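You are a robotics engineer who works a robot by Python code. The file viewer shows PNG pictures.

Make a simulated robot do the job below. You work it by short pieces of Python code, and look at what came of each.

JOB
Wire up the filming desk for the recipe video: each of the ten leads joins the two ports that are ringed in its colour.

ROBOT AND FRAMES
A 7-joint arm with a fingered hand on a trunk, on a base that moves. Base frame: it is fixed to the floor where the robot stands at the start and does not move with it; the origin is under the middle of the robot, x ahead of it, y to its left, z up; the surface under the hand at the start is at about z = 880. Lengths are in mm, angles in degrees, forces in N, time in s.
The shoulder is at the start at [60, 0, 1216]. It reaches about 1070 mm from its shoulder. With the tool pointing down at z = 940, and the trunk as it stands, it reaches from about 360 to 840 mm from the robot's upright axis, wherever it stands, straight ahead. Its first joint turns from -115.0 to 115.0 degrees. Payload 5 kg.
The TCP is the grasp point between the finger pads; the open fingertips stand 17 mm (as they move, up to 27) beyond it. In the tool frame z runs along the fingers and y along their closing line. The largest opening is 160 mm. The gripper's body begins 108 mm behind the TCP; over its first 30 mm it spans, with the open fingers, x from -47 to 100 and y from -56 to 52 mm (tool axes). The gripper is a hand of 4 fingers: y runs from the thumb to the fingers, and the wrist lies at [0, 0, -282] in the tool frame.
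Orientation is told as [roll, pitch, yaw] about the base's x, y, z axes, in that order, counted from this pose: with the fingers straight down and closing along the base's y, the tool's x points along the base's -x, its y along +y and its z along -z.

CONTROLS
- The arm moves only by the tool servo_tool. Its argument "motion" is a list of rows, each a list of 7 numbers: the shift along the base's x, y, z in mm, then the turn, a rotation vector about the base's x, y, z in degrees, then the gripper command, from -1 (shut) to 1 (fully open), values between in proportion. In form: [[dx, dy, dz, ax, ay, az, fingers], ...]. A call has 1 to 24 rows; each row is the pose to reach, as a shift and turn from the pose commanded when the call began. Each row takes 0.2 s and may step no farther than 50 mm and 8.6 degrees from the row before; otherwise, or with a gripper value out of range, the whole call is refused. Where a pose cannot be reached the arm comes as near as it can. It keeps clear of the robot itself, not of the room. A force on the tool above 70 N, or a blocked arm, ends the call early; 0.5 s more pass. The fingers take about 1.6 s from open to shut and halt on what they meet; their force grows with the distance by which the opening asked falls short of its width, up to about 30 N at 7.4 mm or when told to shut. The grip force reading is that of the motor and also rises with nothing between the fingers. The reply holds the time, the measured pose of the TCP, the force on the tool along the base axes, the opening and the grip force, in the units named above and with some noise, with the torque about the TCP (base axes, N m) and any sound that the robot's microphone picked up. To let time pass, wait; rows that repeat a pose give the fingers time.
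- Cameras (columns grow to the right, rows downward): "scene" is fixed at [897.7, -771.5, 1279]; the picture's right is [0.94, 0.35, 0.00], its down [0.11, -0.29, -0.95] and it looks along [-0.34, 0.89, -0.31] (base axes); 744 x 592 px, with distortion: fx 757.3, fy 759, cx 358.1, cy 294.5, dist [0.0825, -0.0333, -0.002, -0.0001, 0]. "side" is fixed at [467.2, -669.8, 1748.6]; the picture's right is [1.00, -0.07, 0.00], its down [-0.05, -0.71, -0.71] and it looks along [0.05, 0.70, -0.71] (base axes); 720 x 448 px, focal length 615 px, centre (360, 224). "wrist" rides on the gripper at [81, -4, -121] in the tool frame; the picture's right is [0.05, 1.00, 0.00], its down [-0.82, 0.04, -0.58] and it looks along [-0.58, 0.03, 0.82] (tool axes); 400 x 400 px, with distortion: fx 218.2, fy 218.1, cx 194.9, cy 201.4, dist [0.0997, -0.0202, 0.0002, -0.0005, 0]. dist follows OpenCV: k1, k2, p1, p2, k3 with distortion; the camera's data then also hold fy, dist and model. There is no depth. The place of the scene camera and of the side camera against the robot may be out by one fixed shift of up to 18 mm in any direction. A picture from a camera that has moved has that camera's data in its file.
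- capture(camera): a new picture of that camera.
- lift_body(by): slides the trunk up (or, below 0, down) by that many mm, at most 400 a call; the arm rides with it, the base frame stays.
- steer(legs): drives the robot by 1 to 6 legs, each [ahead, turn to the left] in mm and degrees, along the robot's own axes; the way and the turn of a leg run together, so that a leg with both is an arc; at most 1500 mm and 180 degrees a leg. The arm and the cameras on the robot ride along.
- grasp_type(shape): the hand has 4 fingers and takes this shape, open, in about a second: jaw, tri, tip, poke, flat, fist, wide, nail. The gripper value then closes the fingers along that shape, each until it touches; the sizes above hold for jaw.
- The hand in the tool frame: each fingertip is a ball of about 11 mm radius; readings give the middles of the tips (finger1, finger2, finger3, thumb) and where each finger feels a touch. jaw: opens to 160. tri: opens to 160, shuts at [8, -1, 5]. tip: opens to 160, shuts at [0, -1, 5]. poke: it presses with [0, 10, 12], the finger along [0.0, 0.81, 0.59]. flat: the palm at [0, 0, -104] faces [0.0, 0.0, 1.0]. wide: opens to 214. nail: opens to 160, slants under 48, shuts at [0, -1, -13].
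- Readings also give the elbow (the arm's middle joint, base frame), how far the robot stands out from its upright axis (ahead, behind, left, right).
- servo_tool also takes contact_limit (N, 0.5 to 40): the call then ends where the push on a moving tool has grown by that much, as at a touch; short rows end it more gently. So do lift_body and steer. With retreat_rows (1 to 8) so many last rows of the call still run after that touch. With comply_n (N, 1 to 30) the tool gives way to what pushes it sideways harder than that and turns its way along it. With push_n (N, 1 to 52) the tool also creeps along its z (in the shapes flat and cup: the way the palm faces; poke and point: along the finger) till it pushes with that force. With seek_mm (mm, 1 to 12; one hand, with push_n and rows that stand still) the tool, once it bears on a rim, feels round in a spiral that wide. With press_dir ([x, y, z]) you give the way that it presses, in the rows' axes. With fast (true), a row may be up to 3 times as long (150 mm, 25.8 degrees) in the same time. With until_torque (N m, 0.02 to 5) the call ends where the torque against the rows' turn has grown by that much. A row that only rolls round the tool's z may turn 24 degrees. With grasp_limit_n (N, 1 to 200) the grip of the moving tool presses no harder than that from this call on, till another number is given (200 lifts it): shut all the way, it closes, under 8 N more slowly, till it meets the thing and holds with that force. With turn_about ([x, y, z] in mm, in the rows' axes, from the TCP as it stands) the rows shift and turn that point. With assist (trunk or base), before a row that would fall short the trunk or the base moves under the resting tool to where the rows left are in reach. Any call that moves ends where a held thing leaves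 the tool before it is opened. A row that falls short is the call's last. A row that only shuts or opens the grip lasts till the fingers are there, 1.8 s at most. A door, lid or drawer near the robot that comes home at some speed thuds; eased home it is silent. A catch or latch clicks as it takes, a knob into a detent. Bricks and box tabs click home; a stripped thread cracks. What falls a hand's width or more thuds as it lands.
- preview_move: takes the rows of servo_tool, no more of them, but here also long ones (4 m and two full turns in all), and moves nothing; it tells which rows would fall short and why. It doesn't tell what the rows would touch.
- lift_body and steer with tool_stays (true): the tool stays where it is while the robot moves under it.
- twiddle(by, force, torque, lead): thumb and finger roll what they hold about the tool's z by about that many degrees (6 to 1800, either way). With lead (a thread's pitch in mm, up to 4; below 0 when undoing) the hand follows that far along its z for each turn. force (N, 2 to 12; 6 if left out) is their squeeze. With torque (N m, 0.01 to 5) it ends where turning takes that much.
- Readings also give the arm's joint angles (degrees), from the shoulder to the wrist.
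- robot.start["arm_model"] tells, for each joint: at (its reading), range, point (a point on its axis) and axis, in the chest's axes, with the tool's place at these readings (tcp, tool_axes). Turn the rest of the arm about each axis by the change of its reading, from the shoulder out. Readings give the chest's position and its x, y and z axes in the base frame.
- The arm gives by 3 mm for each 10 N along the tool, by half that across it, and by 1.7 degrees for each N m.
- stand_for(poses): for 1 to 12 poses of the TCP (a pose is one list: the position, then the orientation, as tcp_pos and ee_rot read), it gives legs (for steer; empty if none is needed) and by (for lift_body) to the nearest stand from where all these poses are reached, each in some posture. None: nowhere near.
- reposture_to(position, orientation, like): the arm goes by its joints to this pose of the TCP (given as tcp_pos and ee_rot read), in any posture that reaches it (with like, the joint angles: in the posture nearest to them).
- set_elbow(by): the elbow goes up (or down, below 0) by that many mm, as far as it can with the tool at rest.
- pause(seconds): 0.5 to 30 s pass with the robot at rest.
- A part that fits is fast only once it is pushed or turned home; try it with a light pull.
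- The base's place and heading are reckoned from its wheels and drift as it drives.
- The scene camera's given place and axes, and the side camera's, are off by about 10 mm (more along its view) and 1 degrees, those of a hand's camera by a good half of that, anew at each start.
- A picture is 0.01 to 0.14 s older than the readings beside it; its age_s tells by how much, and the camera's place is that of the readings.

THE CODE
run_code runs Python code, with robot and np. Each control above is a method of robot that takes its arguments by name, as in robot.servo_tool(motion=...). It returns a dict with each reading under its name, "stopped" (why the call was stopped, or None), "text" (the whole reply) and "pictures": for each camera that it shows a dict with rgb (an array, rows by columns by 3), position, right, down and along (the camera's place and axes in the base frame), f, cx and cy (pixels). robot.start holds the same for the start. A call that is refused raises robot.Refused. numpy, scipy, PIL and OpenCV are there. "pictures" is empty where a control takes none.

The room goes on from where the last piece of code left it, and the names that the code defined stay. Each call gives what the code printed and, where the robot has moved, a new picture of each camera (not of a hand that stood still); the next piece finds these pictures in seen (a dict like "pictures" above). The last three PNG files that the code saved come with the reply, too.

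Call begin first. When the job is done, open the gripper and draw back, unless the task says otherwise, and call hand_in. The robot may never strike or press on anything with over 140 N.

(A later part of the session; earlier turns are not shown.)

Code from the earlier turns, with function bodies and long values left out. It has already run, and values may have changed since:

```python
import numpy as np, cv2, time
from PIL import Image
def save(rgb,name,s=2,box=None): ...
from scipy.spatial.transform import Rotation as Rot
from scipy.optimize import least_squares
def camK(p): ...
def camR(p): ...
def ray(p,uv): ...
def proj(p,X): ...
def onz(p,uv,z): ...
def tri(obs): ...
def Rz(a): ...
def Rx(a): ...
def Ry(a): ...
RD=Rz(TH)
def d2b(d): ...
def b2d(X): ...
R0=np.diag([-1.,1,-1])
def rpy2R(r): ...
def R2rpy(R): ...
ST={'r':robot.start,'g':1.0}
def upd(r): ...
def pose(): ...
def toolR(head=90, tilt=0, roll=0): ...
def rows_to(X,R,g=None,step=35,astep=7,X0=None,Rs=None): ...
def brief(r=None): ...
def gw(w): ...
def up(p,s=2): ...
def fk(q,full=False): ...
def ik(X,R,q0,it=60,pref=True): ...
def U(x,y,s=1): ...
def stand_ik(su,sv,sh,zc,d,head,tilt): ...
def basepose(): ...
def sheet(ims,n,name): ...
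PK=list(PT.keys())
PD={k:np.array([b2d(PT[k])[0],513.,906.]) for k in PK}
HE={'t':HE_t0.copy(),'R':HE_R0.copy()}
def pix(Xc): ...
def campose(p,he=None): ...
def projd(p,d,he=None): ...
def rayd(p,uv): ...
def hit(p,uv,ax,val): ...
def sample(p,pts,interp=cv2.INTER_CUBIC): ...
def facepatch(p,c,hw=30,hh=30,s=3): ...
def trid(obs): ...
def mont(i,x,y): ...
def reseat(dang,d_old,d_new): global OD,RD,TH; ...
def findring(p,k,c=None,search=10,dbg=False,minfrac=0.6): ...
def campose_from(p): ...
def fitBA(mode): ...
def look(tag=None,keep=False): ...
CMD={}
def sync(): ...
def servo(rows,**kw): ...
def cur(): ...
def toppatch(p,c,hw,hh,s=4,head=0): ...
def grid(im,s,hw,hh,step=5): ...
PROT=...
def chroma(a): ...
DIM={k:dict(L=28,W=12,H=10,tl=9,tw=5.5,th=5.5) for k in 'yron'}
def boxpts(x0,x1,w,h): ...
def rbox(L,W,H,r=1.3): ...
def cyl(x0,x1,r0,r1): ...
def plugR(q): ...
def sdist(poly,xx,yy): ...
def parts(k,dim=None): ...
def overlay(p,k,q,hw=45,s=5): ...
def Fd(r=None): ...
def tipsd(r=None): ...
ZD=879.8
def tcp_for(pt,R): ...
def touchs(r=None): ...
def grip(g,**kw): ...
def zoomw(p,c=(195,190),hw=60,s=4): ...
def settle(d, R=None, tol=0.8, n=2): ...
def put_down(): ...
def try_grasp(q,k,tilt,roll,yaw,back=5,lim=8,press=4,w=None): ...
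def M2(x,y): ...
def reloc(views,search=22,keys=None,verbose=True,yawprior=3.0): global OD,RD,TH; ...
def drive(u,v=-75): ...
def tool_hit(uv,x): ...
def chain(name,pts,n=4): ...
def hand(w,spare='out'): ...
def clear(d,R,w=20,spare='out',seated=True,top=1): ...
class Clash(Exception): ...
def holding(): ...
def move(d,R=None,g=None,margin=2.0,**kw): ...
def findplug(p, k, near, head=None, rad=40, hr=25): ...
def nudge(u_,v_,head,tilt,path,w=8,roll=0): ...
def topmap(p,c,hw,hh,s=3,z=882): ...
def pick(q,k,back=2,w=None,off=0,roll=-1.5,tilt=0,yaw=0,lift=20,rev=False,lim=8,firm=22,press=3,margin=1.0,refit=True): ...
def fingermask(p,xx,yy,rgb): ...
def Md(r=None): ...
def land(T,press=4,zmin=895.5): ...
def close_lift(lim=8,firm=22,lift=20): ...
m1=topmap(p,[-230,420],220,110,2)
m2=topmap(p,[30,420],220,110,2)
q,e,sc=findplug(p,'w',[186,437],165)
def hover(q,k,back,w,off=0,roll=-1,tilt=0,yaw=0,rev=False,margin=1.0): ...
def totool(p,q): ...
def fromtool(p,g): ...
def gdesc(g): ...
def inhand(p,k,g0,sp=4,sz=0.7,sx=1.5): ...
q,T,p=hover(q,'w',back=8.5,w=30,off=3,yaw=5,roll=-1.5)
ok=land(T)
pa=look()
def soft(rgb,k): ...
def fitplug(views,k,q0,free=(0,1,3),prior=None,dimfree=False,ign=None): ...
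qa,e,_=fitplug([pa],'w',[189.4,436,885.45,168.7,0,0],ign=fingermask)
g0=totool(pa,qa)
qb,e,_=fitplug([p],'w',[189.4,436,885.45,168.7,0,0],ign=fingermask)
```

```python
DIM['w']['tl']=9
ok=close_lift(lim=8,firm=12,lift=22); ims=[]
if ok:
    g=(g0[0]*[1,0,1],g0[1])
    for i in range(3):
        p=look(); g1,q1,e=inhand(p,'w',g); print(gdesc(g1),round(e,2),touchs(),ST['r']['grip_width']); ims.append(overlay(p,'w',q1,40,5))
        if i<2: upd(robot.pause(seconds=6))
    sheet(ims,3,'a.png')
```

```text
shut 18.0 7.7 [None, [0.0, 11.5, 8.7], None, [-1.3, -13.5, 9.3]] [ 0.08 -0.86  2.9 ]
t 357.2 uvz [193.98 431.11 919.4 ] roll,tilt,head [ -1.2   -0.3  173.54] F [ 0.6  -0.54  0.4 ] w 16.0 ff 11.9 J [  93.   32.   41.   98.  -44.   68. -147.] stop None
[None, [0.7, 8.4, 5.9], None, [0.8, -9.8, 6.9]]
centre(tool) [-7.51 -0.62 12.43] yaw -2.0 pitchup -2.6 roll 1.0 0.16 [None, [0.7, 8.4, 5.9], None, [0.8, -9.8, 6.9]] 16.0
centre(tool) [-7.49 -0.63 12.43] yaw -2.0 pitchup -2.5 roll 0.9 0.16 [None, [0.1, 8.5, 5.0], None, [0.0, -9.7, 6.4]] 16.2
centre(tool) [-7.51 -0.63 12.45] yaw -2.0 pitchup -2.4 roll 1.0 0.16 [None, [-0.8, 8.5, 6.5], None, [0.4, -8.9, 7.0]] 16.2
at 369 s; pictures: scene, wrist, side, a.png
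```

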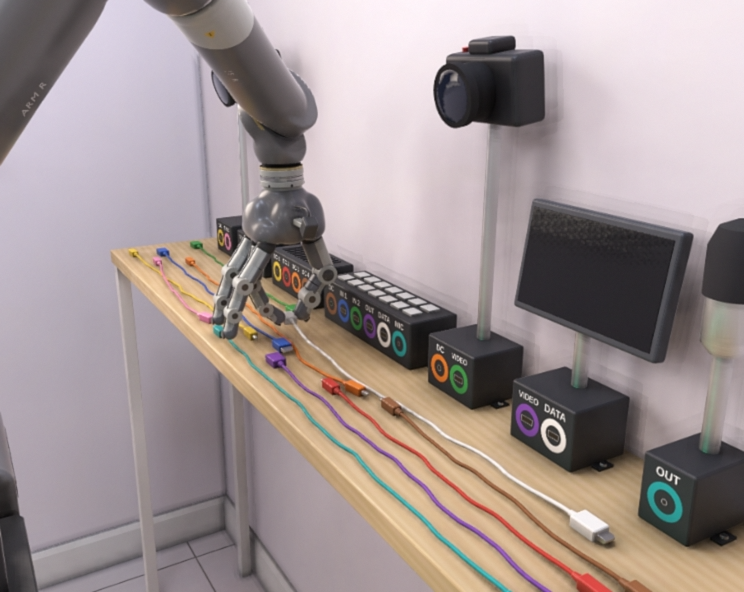

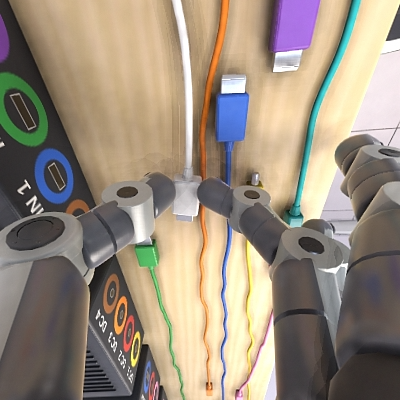

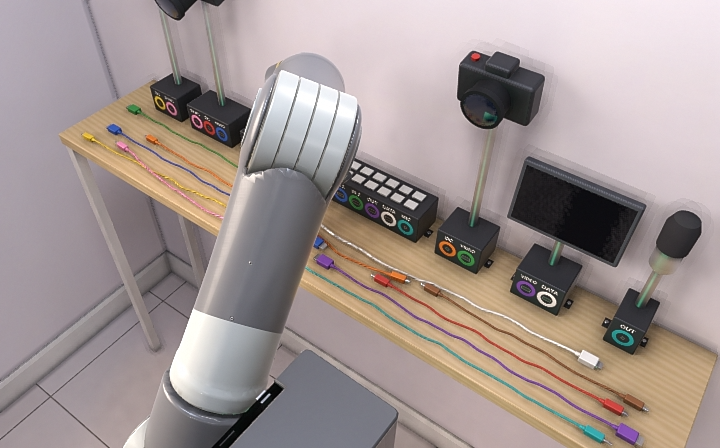

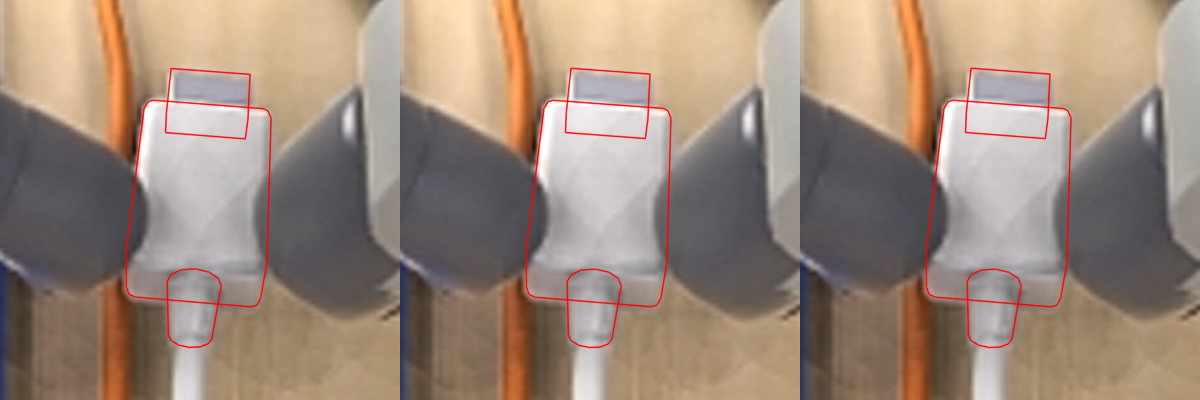

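```python
G=g1
def hand_for(k,g,tip,head=90,pitch=0,roll=0):
    # TCP pose that puts the middle of the metal tip's end at `tip`, plug attitude as given
    Rp=Rz(head)@Ry(-pitch)@Rx(roll); Rt=Rp@g[1].T; c=np.asarray(tip,float)-Rp@[DIM[k]['L']/2+DIM[k]['tl'],0,0]
    return c-Rt@g[0],RD@Rt
def tipof(k,q): return q[:3]+plugR(q)@[DIM[k]['L']/2+DIM[k]['tl'],0,0]
move([250,430,940],toolR(140,0),step=12,astep=4); move([315,440,935],toolR(100,0),step=12,astep=4)
T,R=hand_for('w',G,PD['wS']+[0,-25,0],96); move(T,R,step=8); settle(T); brief()
p=look(); g1,q1,e=inhand(p,'w',G); print(gdesc(g1),round(e,2),touchs()); print('tip',tipof('w',q1)-PD['wS'],q1[3:])
for k in ('gS','vS','wS','tS','oC'):
    o=findring(p,k,search=5,minfrac=0.3); print(k,o and (o['c']-PD[k],round(o['q'],2)))
Image.fromarray(overlay(p,'w',q1,90,4)).save('a.png')
```

```text
t 376.2 uvz [324.79 456.02 921.4 ] roll,tilt,head [-1.6   2.3  98.04] F [-0.27  0.16 -0.3 ] w 16.1 ff 11.3 J [ 96.  25.  26. 103. -32.  62. -90.] stop None
centre(tool) [-6.96 -0.49 12.  ] yaw -2.1 pitchup -3.7 roll 1.9 0.16 [None, [-0.5, 9.7, 6.0], None, [-0.4, -10.1, 6.7]]
tip [ -0.08 -27.13  -0.05] [95.86 -1.38  0.42]
gS None
vS (array([ 0.89,  0.  , -1.9 ]), np.float64(0.98))
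wS (array([ 1.28,  0.  , -1.93]), np.float64(0.99))
tS None
oC None
at 376 s; pictures: scene, wrist, side, a.png
```

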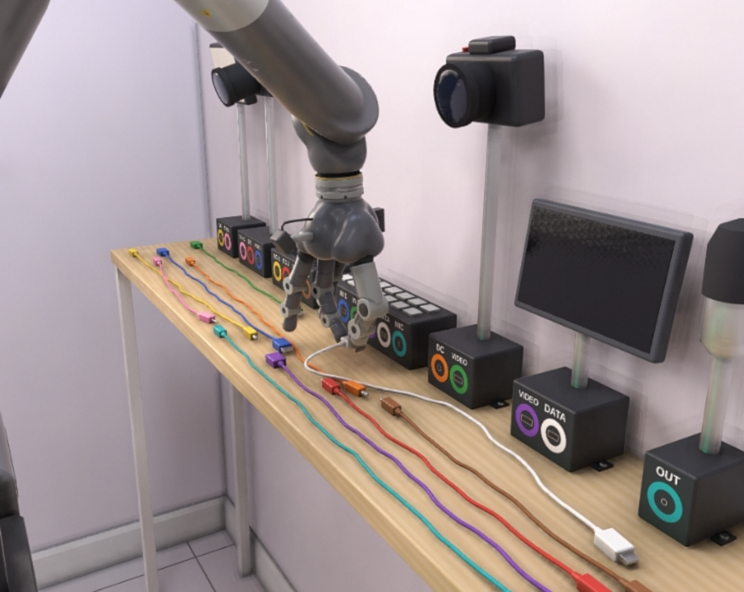

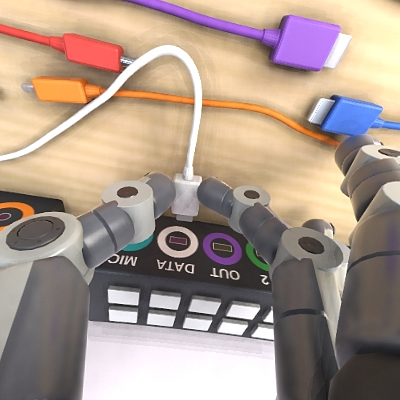

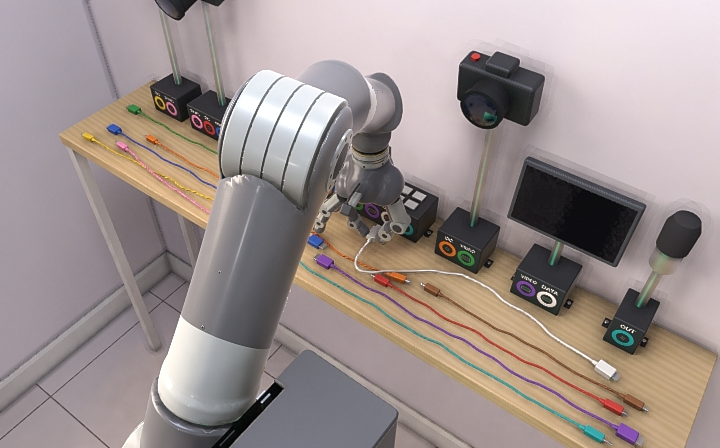

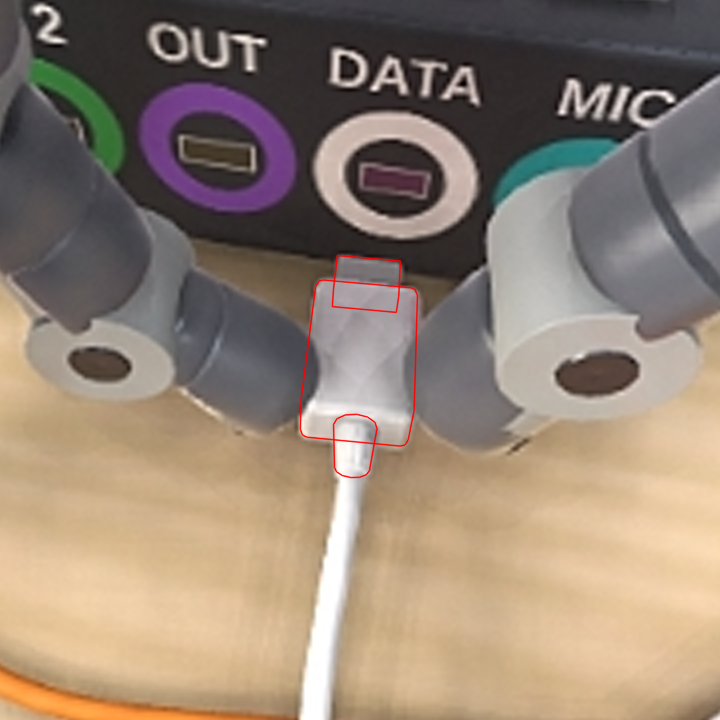

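```python
def portoff(p,key):
    # offset (u,v) of the ports as seen in this picture, with their height taken as known
    o=[]
    for k in PK:
        if abs(PD[k][0]-PD[key][0])<80:
            f=findring(p,k,search=5,minfrac=0.3)
            if f: o.append(np.r_[(hit(p,f['uv'],2,909.8)-PD[k])[:2],f['q']**2*(3 if k==key else 1)])
    if not o: return None
    o=np.array(o); return np.r_[np.average(o[:,:2],0,o[:,2]),0]
def measure(k,key,g,show=True):
    p=look(); g1,q1,e=inhand(p,k,g); off=portoff(p,key); po=PD[key]+(0 if off is None else off)
    tip=tipof(k,q1); rel=tip-po
    c,_=campose(p); r_=tip-c; onface=c+r_*(po[1]-c[1])/r_[1]-po
    if show: print('  ',gdesc(g1),'fit %.2f'%e,'| tip-port',rel,'if on face',onface[[0,2]],'att',q1[3:],'off',None if off is None else off[:2],'F',Fd())
    return dict(p=p,g=g1,q=q1,rel=rel,onface=onface,off=off)
def nud(d,**kw): return move(cur()+d,margin=None,quiet=True,**kw)
G=g1
T,R=hand_for('w',G,PD['wS']+[1.2,-8,0],97); move(T,R,step=4,margin=None); settle(T)
m=measure('w','wS',G); 
nud([-m['rel'][0],0,-m['rel'][2]]); m=measure('w','wS',G)
r=nud([0,-m['rel'][1]+4,0],step=0.8,contact_limit=2.5); brief(); print(touchs(),Md())
m2=measure('w','wS',G)
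sheet([overlay(a['p'],'w',a['q'],45,7) for a in(m,m2)],2,'a.png')
```

```text
centre(tool) [-6.34 -0.31 11.48] yaw -0.7 pitchup -5.8 roll 5.4 fit 0.26 | tip-port [ 0.1  -9.6   0.23] if on face [-0.87 -9.84] att [98.19 -1.87  2.99] off [0.76 0.91] F [-0.95  0.63  0.7 ]
   centre(tool) [-5.43 -0.53  9.7 ] yaw -1.8 pitchup -6.1 roll 2.8 fit 0.28 | tip-port [  0.26 -11.81   2.07] if on face [ -0.89 -10.25] att [97.07 -2.15  0.58] off [-0.18  0.91] F [-0.39  0.45  0.4 ]
t 382.6 uvz [325.87 481.53 921.8 ] roll,tilt,head [-2.3   4.   99.14] F [-0.04  0.5  -0.2 ] w 1.1 ff 0.0 J [ 95.  27.  24. 100. -34.  62. -90.] stop stopped in row 13: the held thing left the tool; the commanded pose is now the measured one
None [ 0.03 -0.    0.  ]
   centre(tool) [-16.28  10.9   15.61] yaw -10.6 pitchup -35.8 roll 27.8 fit 0.80 | tip-port [ -7.76   3.44 -15.09] if on face [ -7.18 -11.21] att [ 87.36 -31.54  25.98] off None F [-0.04  0.5  -0.2 ]
at 383 s; pictures: scene, wrist, side, a.png
```

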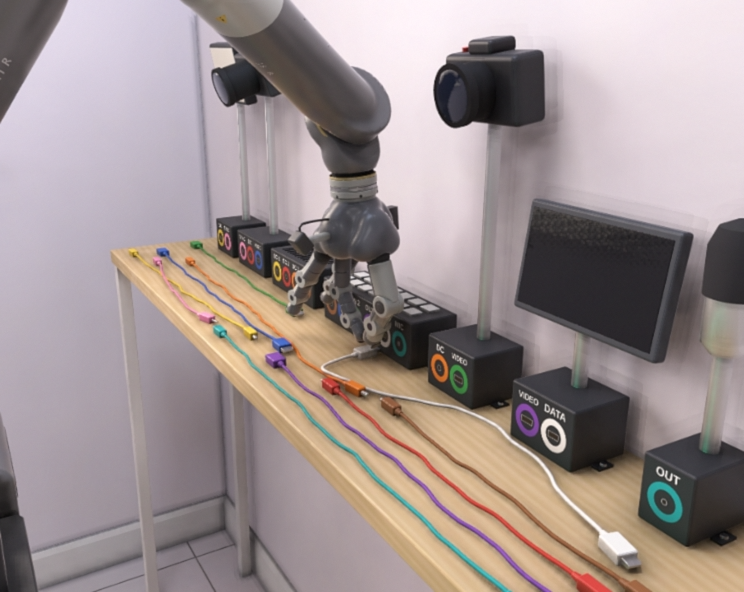

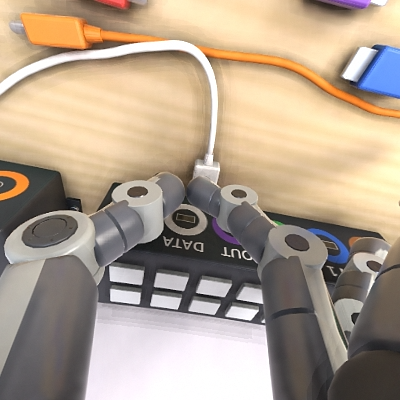

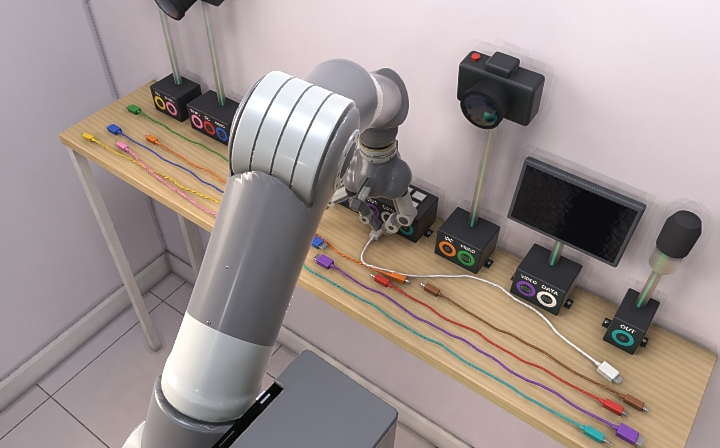

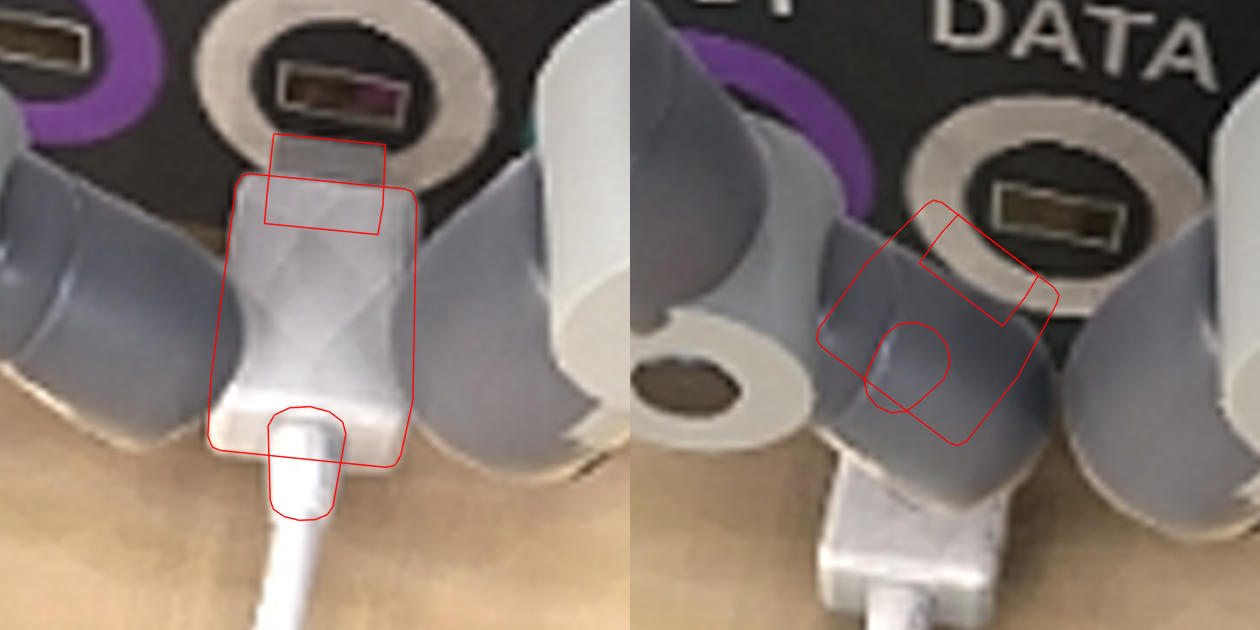

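```python
move(cur()+[0,-25,35],margin=None,g=gw(30),grasp_limit_n=200); move([325,440,1000],toolR(92,0))
upd(robot.grasp_type(shape='nail')); ST['g']=1.0; p=look(); reloc(p,search=6)
q,e,sc=findplug(p,'w',[322,470],95,rad=20); print(q,e,sc)
grip(gw(30)); brief(); print(ST['r']['fingertips'])
p2=look()
Image.fromarray(np.hstack([overlay(p,'w',q,50,4),topmap(p,[320,440],110,66,3)[:400][:, :660].repeat(1,0) if False else cv2.resize(topmap(p,[320,440],110,66,3),(660,400)),up(p2,1)])).save('a.png')
```

```text
reloc [ 0.76 -0.45 -0.09] ['bS', 'gS', 'vS', 'wS', 'tS', 'oC'] rms 0.11 base [499.25 -75.34 178.33]
[312.71 489.34 885.45  94.55   0.     0.  ] 0.3049587568047839 0.89761835
t 388.4 uvz [ 324.55  440.52 1001.6 ] roll,tilt,head [ 0.2  -0.   92.23] F [ 0.85 -0.06  0.  ] w 30.3 ff 0.0 J [ 94.  19.  22.  99. -29.  76. -95.] stop None
[[30.2, 123.4, -14.0], [0.4, 24.9, -12.3], [-29.8, 125.4, -15.3], [0.6, -28.4, -13.8]]
at 388 s; pictures: scene, wrist, side, a.png
```

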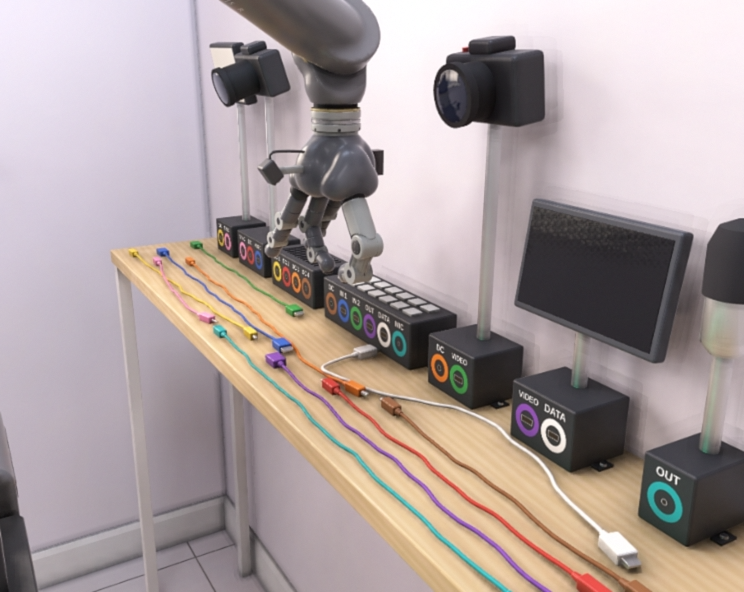

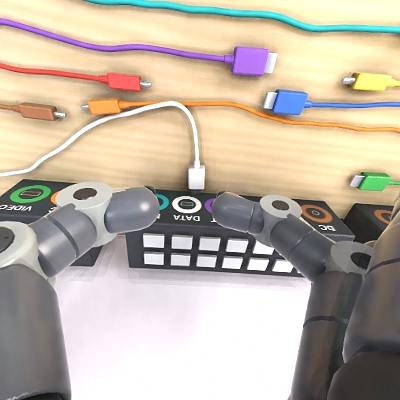

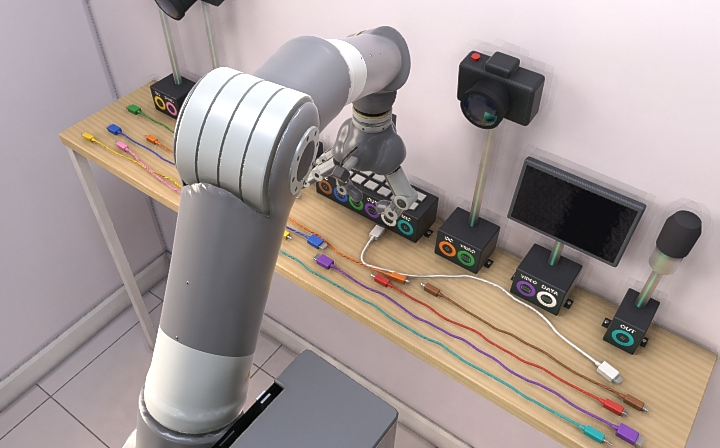

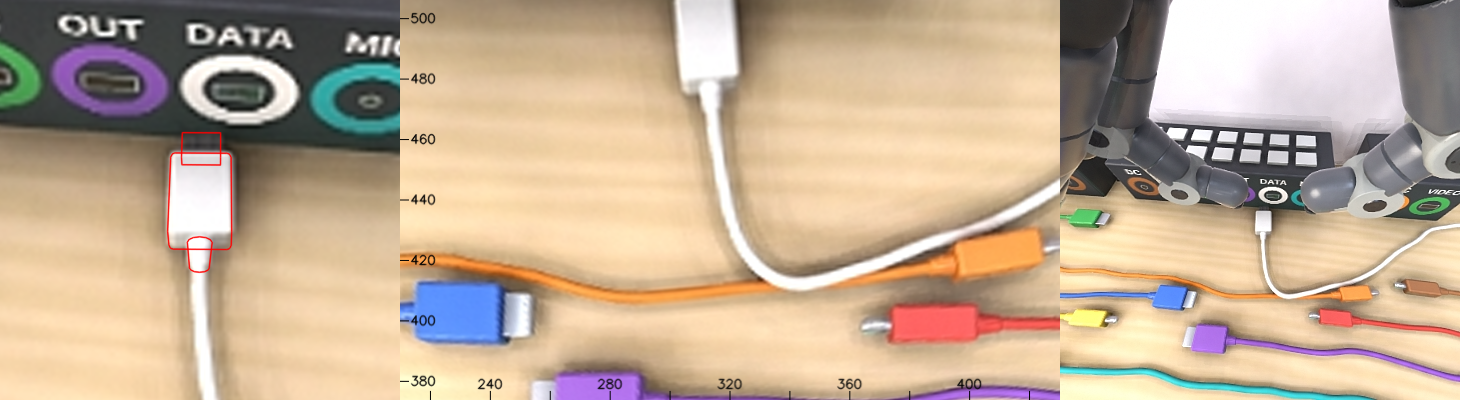

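```python
for n,uv,x in [('f dk',(277,205),10),('f mk',(360,258),12),('t dk',(84,194),13),('t mk',(0,240),15),('f tip',(212,205),0),('t tip',(160,205),0)]: print(n,tool_hit(np.array(uv,float),x))
_hand_tip=hand
def hand(w,spare='out'):
    if ST['r']['shape']!='nail' or w>55: return _hand_tip(w,spare)
    h=w/2
    S_=chain('finger',[((0,h+10,-12.3),10),((0,h+34,-14),11),((0,56+.43*w,-49),13),((0,35,-105),14)])+chain('thumb',[((0,-h-13,-13.8),12),((0,-h-36,-16),14),((0,-62-.43*w,-50),15),((0,-35,-105),16)])
    for x,n in((30,'f1'),(-30,'f3')): S_+=chain(n,[((x,123,-14),10),((x,100,-50),12),((x,40,-105),14)] if spare=='out' else [((x,98,0),10),((x,92,-40),12),((x,40,-105),14)])
    S_+=[('palm',np.array([0,0,-135.]),55),('palm',np.array([-42,0,-135.]),14),('cam',np.array([85,-4,-125.]),22)]+chain('wrist',[((0,0,-180),38),((0,0,-235),40),((0,0,-282),56)])
    return [s[0] for s in S_],np.array([s[1] for s in S_]),np.array([s[2] for s in S_])
R=toolR(101,0,0); gp=q[:3]+plugR(q)@[-7,0,0]; print(gp,clear([gp[0],gp[1],882],R,30,top=3),clear([gp[0],gp[1],882],R,18,'in',top=2))
```

```text
f dk [ 10.    49.01 -19.32]
f mk [ 12.    68.85 -55.48]
t dk [ 13.   -51.76 -20.65]
t mk [ 15.   -66.08 -54.91]
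f tip [ 0.   15.63 -8.02]
t tip [  0.   -15.66 -10.09]
[313.27 482.37 885.45] [(1.7, 'thumb', 'switch'), (9.5, 'f3', 'keys'), (29.0, 'thumb', 'cam2')] [(2.3, 'thumb', 'switch'), (7.5, 'f3', 'keys')]
at 388 s; pictures: none, as the robot has not moved
```

```python
def hand(w,spare='out'):
    if ST['r']['shape']!='nail' or w>55: return _hand_tip(w,spare)
    h=w/2
    S_=chain('finger',[((0,h+10,-12.3),10),((0,h+34,-19),11),((0,56+.43*w,-54),13),((0,35,-105),14)])+chain('thumb',[((0,-h-13,-13.8),12),((0,-h-36.5,-20.6),14),((0,-54-.43*w,-55),15),((0,-35,-105),16)])
    for x,n in((30,'f1'),(-30,'f3')): S_+=chain(n,[((x,123,-14),10),((x,100,-50),12),((x,40,-105),14)] if spare=='out' else [((x,98,0),10),((x,92,-40),12),((x,40,-105),14)])
    S_+=[('palm',np.array([0,0,-135.]),55),('palm',np.array([-42,0,-135.]),14),('cam',np.array([85,-4,-125.]),22)]+chain('wrist',[((0,0,-180),38),((0,0,-235),40),((0,0,-282),56)])
    return [s[0] for s in S_],np.array([s[1] for s in S_]),np.array([s[2] for s in S_])
R=toolR(99.5,0,0); gp=q[:3]+plugR(q)@[-7.5,0,0]
move([gp[0],gp[1]-8,940],R); move([gp[0],gp[1],897],step=8,margin=1); settle([gp[0],gp[1],897]); p=look()
r=move([cur()[0],cur()[1],876],step=1.2,contact_limit=3,quiet=True,margin=None); brief(); print(touchs(),tipsd()[:,2]-ZD,Md())
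pa=look()
sheet([zoomw(a,(190,190),100,3) for a in(p,pa)],2,'a.png')
```

```text
t 395.8 uvz [313.25 480.88 878.4 ] roll,tilt,head [-0.2  -0.1  99.63] F [-0.14  0.01  1.  ] w 30.6 ff 0.0 J [ 91.  33.  20.  97. -30.  61. -93.] stop stopped in row 17: the force on the tool changed by as much as was asked; the commanded pose now lies on the row's line, as far along as the tool got
[None, [-2.7, 18.8, -1.9], None, [0.3, -27.0, -1.3]] [12.32 10.81 13.41 12.5 ] [ 0.03 -0.02 -0.02]
at 396 s; pictures: scene, wrist, side, a.png
```

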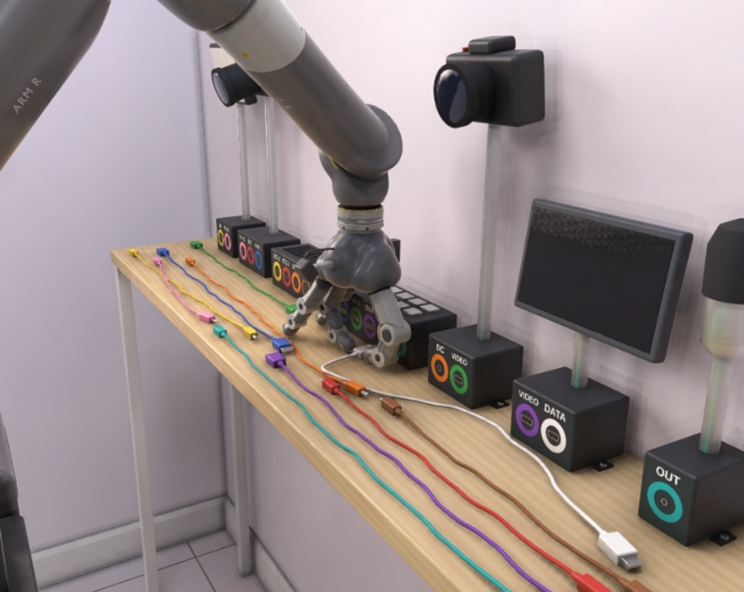

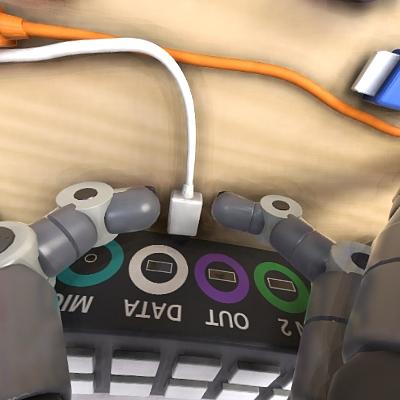

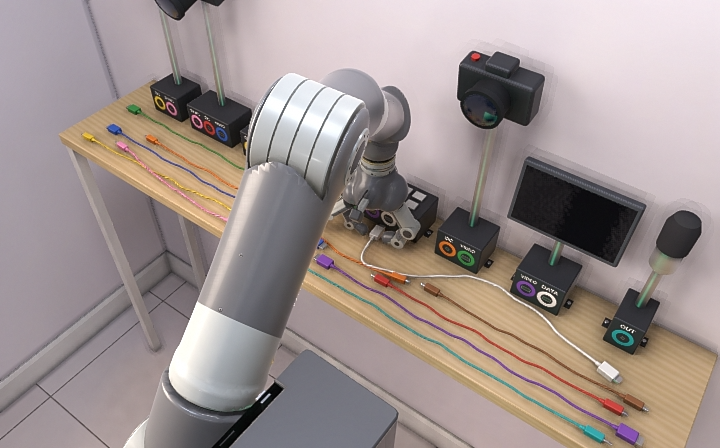

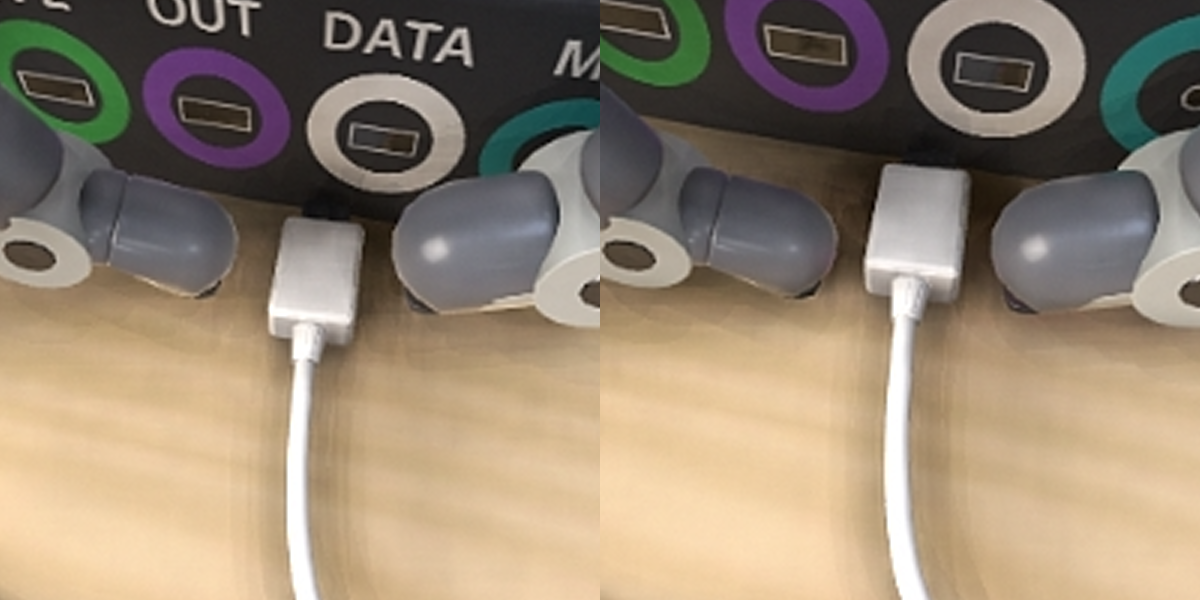

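```python
nud([0,0,-1])
r=grip(-1,grasp_limit_n=8); print(r['grip_width'],r['finger_force'],touchs(),r['fingertips'],Fd(),Md())
pa=look()
r=grip(-1,grasp_limit_n=25); print(r['grip_width'],r['finger_force'],touchs(),r['fingertips'],Fd(),Md())
pb=look()
nud([0,-10,3],step=3); nud([0,-25,25],step=5); brief(); r=upd(robot.pause(seconds=1.5)); print(touchs(),r['fingertips'])
pc=look()
g0=(np.array([-7.5,-0.3,-7.2]),R0.copy())
g1,q1,e=inhand(pc,'w',g0); print(gdesc(g1),e)
sheet([zoomw(pa,(190,200),50,5),zoomw(pb,(190,200),50,5),overlay(pc,'w',q1,50,5)],3,'a.png')
```

```text
21.7 0.1 [None, None, None, [-0.6, -22.9, -2.4]] [[29.8, 124.0, -14.1], [0.7, 20.0, -11.8], [-29.8, 125.4, -15.3], [0.4, -22.8, -14.0]] [0.87 0.37 2.7 ] [-0.01 -0.03 -0.01]
15.8 25.2 [[29.8, 118.3, -0.8], [1.4, 8.3, -11.3], [-30.3, 118.1, -0.7], [-1.9, -10.5, -13.1]] [[30.4, 118.5, -9.2], [0.1, 15.8, -12.3], [-29.9, 118.8, -9.2], [-0.2, -19.6, -15.4]] [-2.27 -1.06  4.4 ] [-0.15  0.48 -0.03]
t 400.9 uvz [311.94 448.08 905.7 ] roll,tilt,head [-0.1  -0.1  99.63] F [-0.28  0.02  0.5 ] w 12.8 ff 25.2 J [ 91.  26.  21. 103. -28.  62. -93.] stop None
[None, [1.0, 9.2, -10.7], None, [-1.4, -10.0, -12.5]] [[30.1, 107.6, -0.6], [-0.5, 16.5, -11.7], [-29.6, 98.8, 2.4], [0.0, -18.8, -15.2]]
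centre(tool) [ -6.61  -1.1  -10.63] yaw -2.0 pitchup -5.9 roll -1.3 0.21950100507198
at 402 s; pictures: scene, wrist, side, a.png
```

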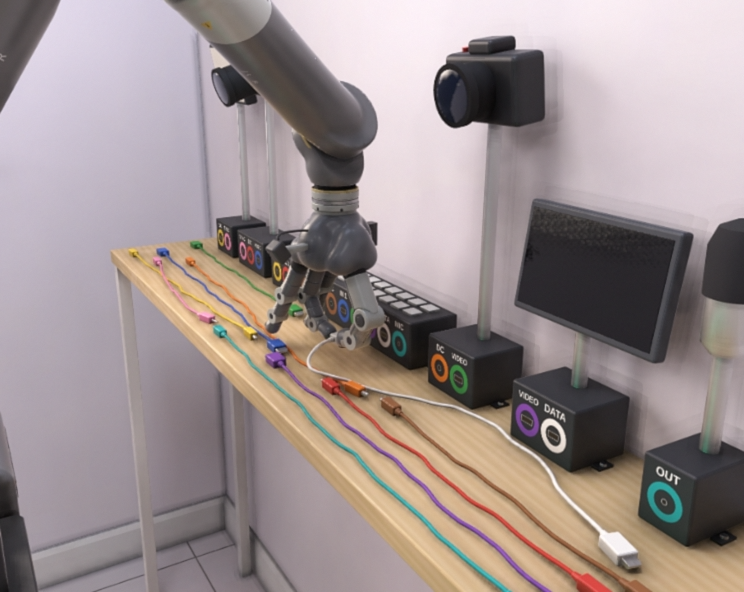

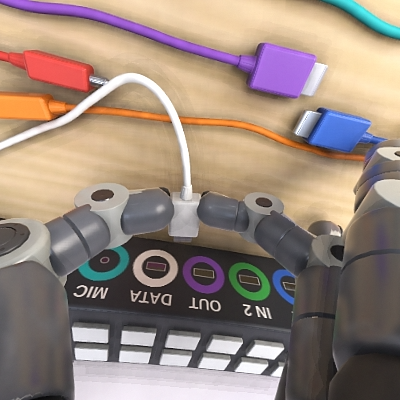

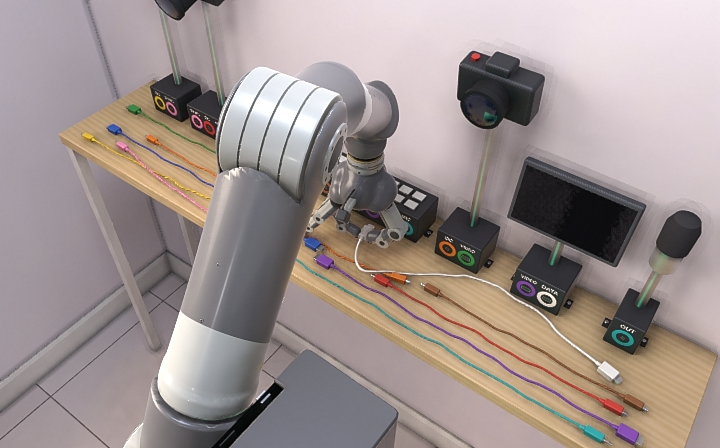

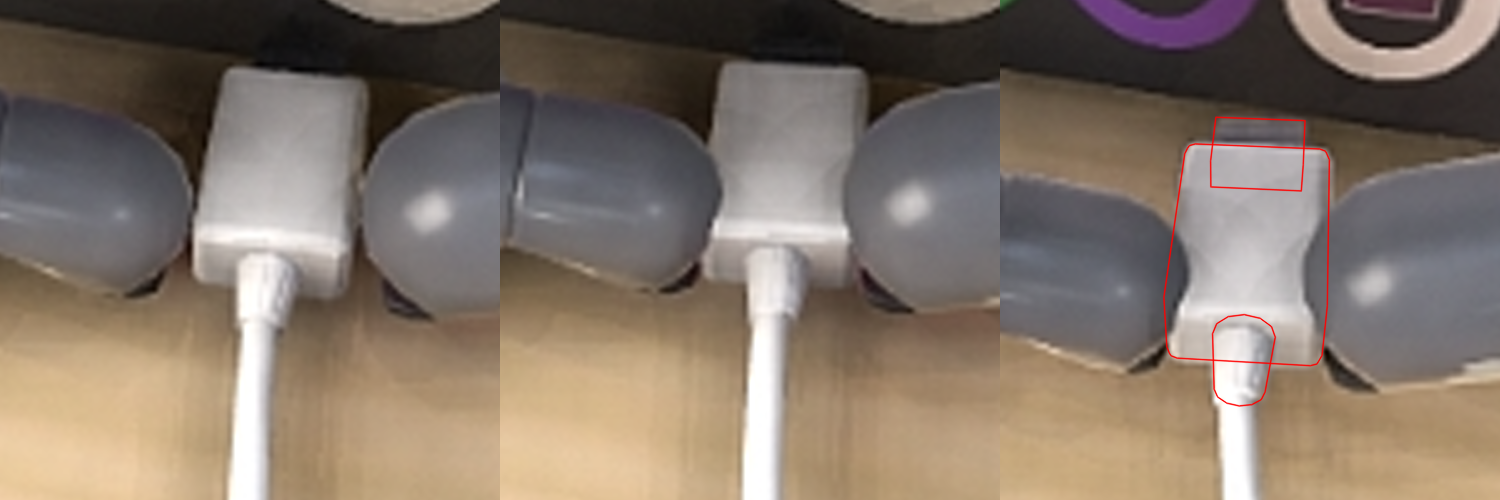

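```python
qb,e,_=fitplug([pb],'w',[313,488,885.45,98,0,0],ign=fingermask); gb=totool(pb,qb); print(qb,e,gdesc(gb))
def ovt(p,k,g,c=(187,208),hw=40,s=7):
    M=np.array([[-s,0,s*(c[0]+hw)],[0,-s,s*(c[1]+hw)]],float)
    im=cv2.warpAffine(np.ascontiguousarray(p['rgb']),M,(2*hw*s,2*hw*s),flags=cv2.INTER_CUBIC); d=DIM[k]
    def P_(a): return pix((np.asarray(a)@g[1].T+g[0]-HE['t'])@HE['R'])@M[:,:2].T+M[:,2]
    col=(255,0,0) if k in 'tbgw' else (0,0,255)
    for (x0,x1,w,h) in((-d['L']/2,d['L']/2,d['W'],d['H']),(d['L']/2,d['L']/2+d['tl'],d['tw'],d['th'])):
        pts=P_([[x0,-w/2,h/2],[x1,-w/2,h/2],[x1,w/2,h/2],[x0,w/2,h/2]]); cv2.polylines(im,[(pts*16).astype(np.int32)],True,col,1,cv2.LINE_AA,4)
    w,h,x0=d['W'],d['H'],-d['L']/2; pts=P_([[x0,-w/2,h/2],[x0,-w/2,-h/2],[x0,w/2,-h/2],[x0,w/2,h/2]]); cv2.polylines(im,[(pts*16).astype(np.int32)],False,col,1,cv2.LINE_AA,4)
    return im
sheet([ovt(pb,'w',gb),ovt(pc,'w',gb)],2,'a.png')
```

```text
[310.54 490.33 885.45  97.96   0.     0.  ] 0.37210063847830527 centre(tool) [-9.76 -1.63 -7.13] yaw -1.7 pitchup 0.1 roll -0.2
at 402 s; pictures: a.png
```

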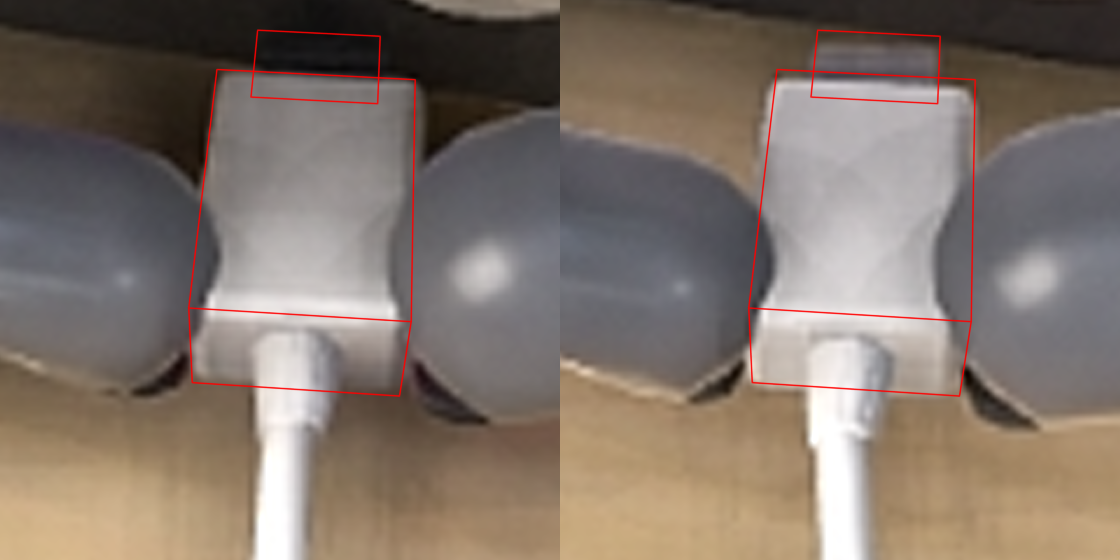

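```python
G=(np.array([-9.0,-1.0,-7.0]),gb[1])
def aim(k,key,g,gap,head,corr=np.zeros(3),pitch=0,roll=0,step=5):
    T,R=hand_for(k,g,PD[key]+[0,-gap,0]+corr,head,pitch,roll); move(T,R,step=step,astep=3,margin=None,quiet=True); return T
def rel(k,key,g,p=None):
    p=p or look(); q=fromtool(p,g); off=portoff(p,key); po=PD[key]+(0 if off is None else off); tip=tipof(k,q)
    return p,tip-po,off
T=aim('w','wS',G,22,96); p,d,off=rel('w','wS',G); print(d,off)
nud([-d[0],-d[1]-10,-d[2]],step=4); p1,d,off=rel('w','wS',G); print(d,off)
nud([-d[0],-d[1]-4,-d[2]],step=2); p2,d,off=rel('w','wS',G); print(d,off)
r=nud([0,-d[1]+4,0],step=0.8,contact_limit=3); brief(); print(touchs(),Md())
p3,d,off=rel('w','wS',G); print(d,off)
sheet([ovt(a,'w',G,(187,222),45,6) for a in(p1,p2,p3)],3,'a.png')
```

```text
[ -2.47 -21.38   1.19] [-0.93  0.82  0.  ]
[ 1.39 -9.41 -1.06] [-0.32  0.2   0.  ]
[ 1.15 -6.1   0.42] [-0.41  0.42  0.  ]
t 407.8 uvz [324.83 483.44 903.  ] roll,tilt,head [ 0.2   0.1  97.83] F [ 0.29 -0.94 -0.4 ] w 12.6 ff 24.6 J [ 92.  30.  19.  97. -29.  64. -95.] stop stopped in row 10: the force on the tool changed by as much as was asked; the commanded pose now lies on the row's line, as far along as the tool got
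[None, [0.7, 9.5, -10.9], [-41.0, 79.0, -42.1], [-2.1, -9.6, -11.5]] [0.04 0.06 0.08]
[-0.11  2.51 -0.07] None
at 408 s; pictures: scene, wrist, side, a.png
```

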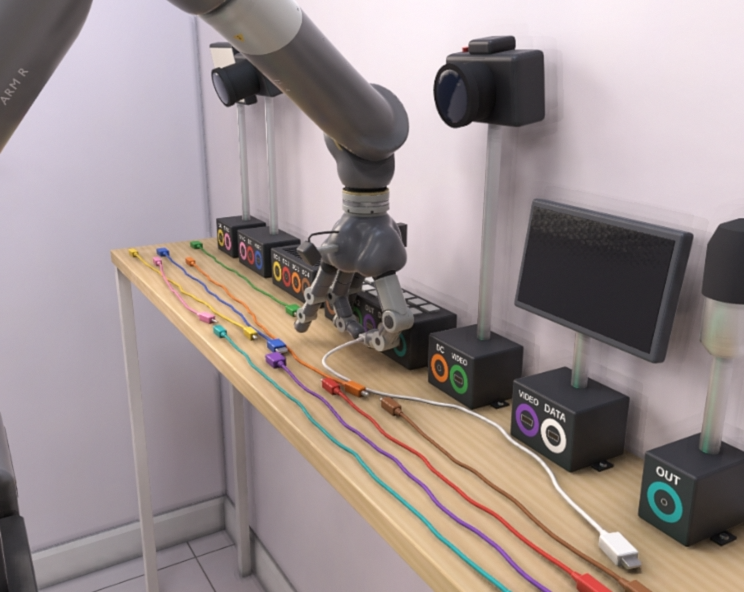

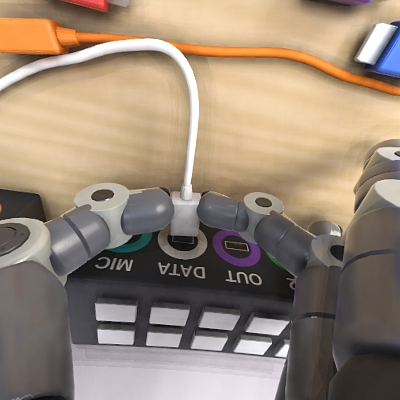

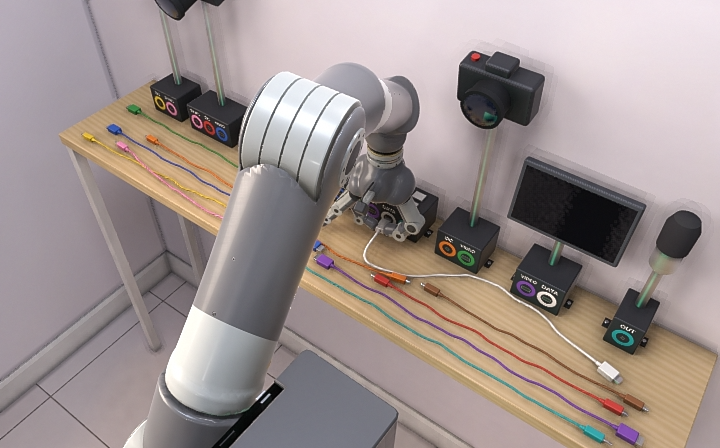

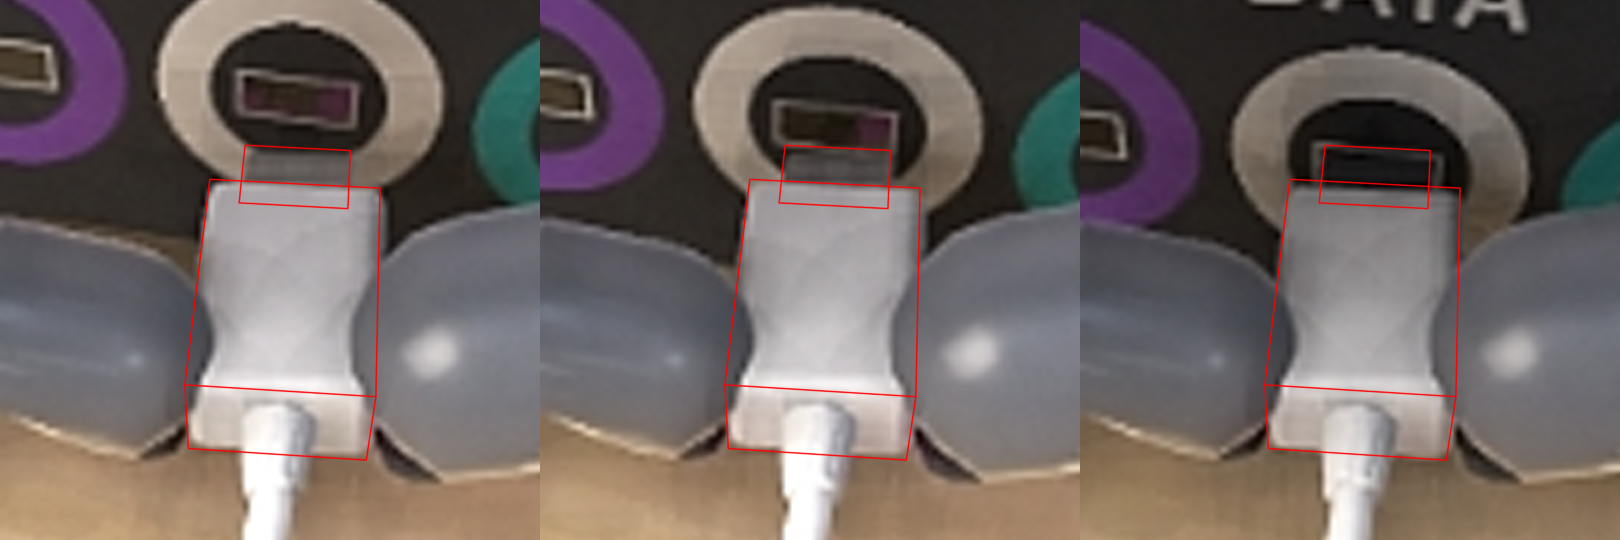

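```python
def pivot(pt,dyaw=0,dtilt=0,droll=0,shift=(0,0,0),**kw):
    Rd=Rz(dyaw)@Rot.from_rotvec(np.radians(dtilt)*np.array([1.,0,0])).as_matrix()@Rot.from_rotvec(np.radians(droll)*np.array([0,1.,0])).as_matrix()
    c=cur(); return move(pt+Rd@(c-pt)+np.array(shift),RD@Rd@RD.T@CMD['R'],margin=None,quiet=True,**kw)
def state(k,key,g):
    p,d,off=rel(k,key,g); r=ST['r']; t=touchs()
    print('  tip-port',d,'F',Fd(),'M',Md(),'w',r['grip_width'],'f3' if t and t[2] else '','f1' if t and t[0] else '','sound:',r.get('sound') or [l for l in r['text'].split('\n') if 'click' in l or 'hear' in l or 'sound' in l]); return p,d
ims=[]
for i in range(2):
    pivot(PD['wS'],dyaw=2.0,astep=1); upd(robot.pause(seconds=0.5)); state('w','wS',G)
    r=nud([0,4,0],step=0.7,contact_limit=4); print(touchs()); p,d=state('w','wS',G); ims.append(p)
sheet([ovt(a,'w',G,(187,222),45,6) for a in ims],3,'a.png')
```

```text
tip-port [ 0.62  0.67 -0.53] F [-0.88 -0.51  0.  ] M [ 0.03 -0.04  0.02] w 12.6   sound: []
[None, [1.2, 9.3, -10.8], None, [-0.7, -9.8, -12.5]]
  tip-port [-0.4   3.58 -0.19] F [-0.44 -0.25  0.1 ] M [-0.01  0.02  0.01] w 12.2   sound: []
  tip-port [-0.97  2.54  0.2 ] F [ 0.   0.  -0.5] M [0.03 0.01 0.04] w 12.2   sound: []
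[None, [1.6, 9.0, -10.6], None, [-1.4, -10.6, -12.7]]
  tip-port [0.63 1.74 0.03] F [-0.12 -0.77  1.1 ] M [ 0.02  0.02 -0.03] w 12.2   sound: []
at 413 s; pictures: scene, wrist, side, a.png
```

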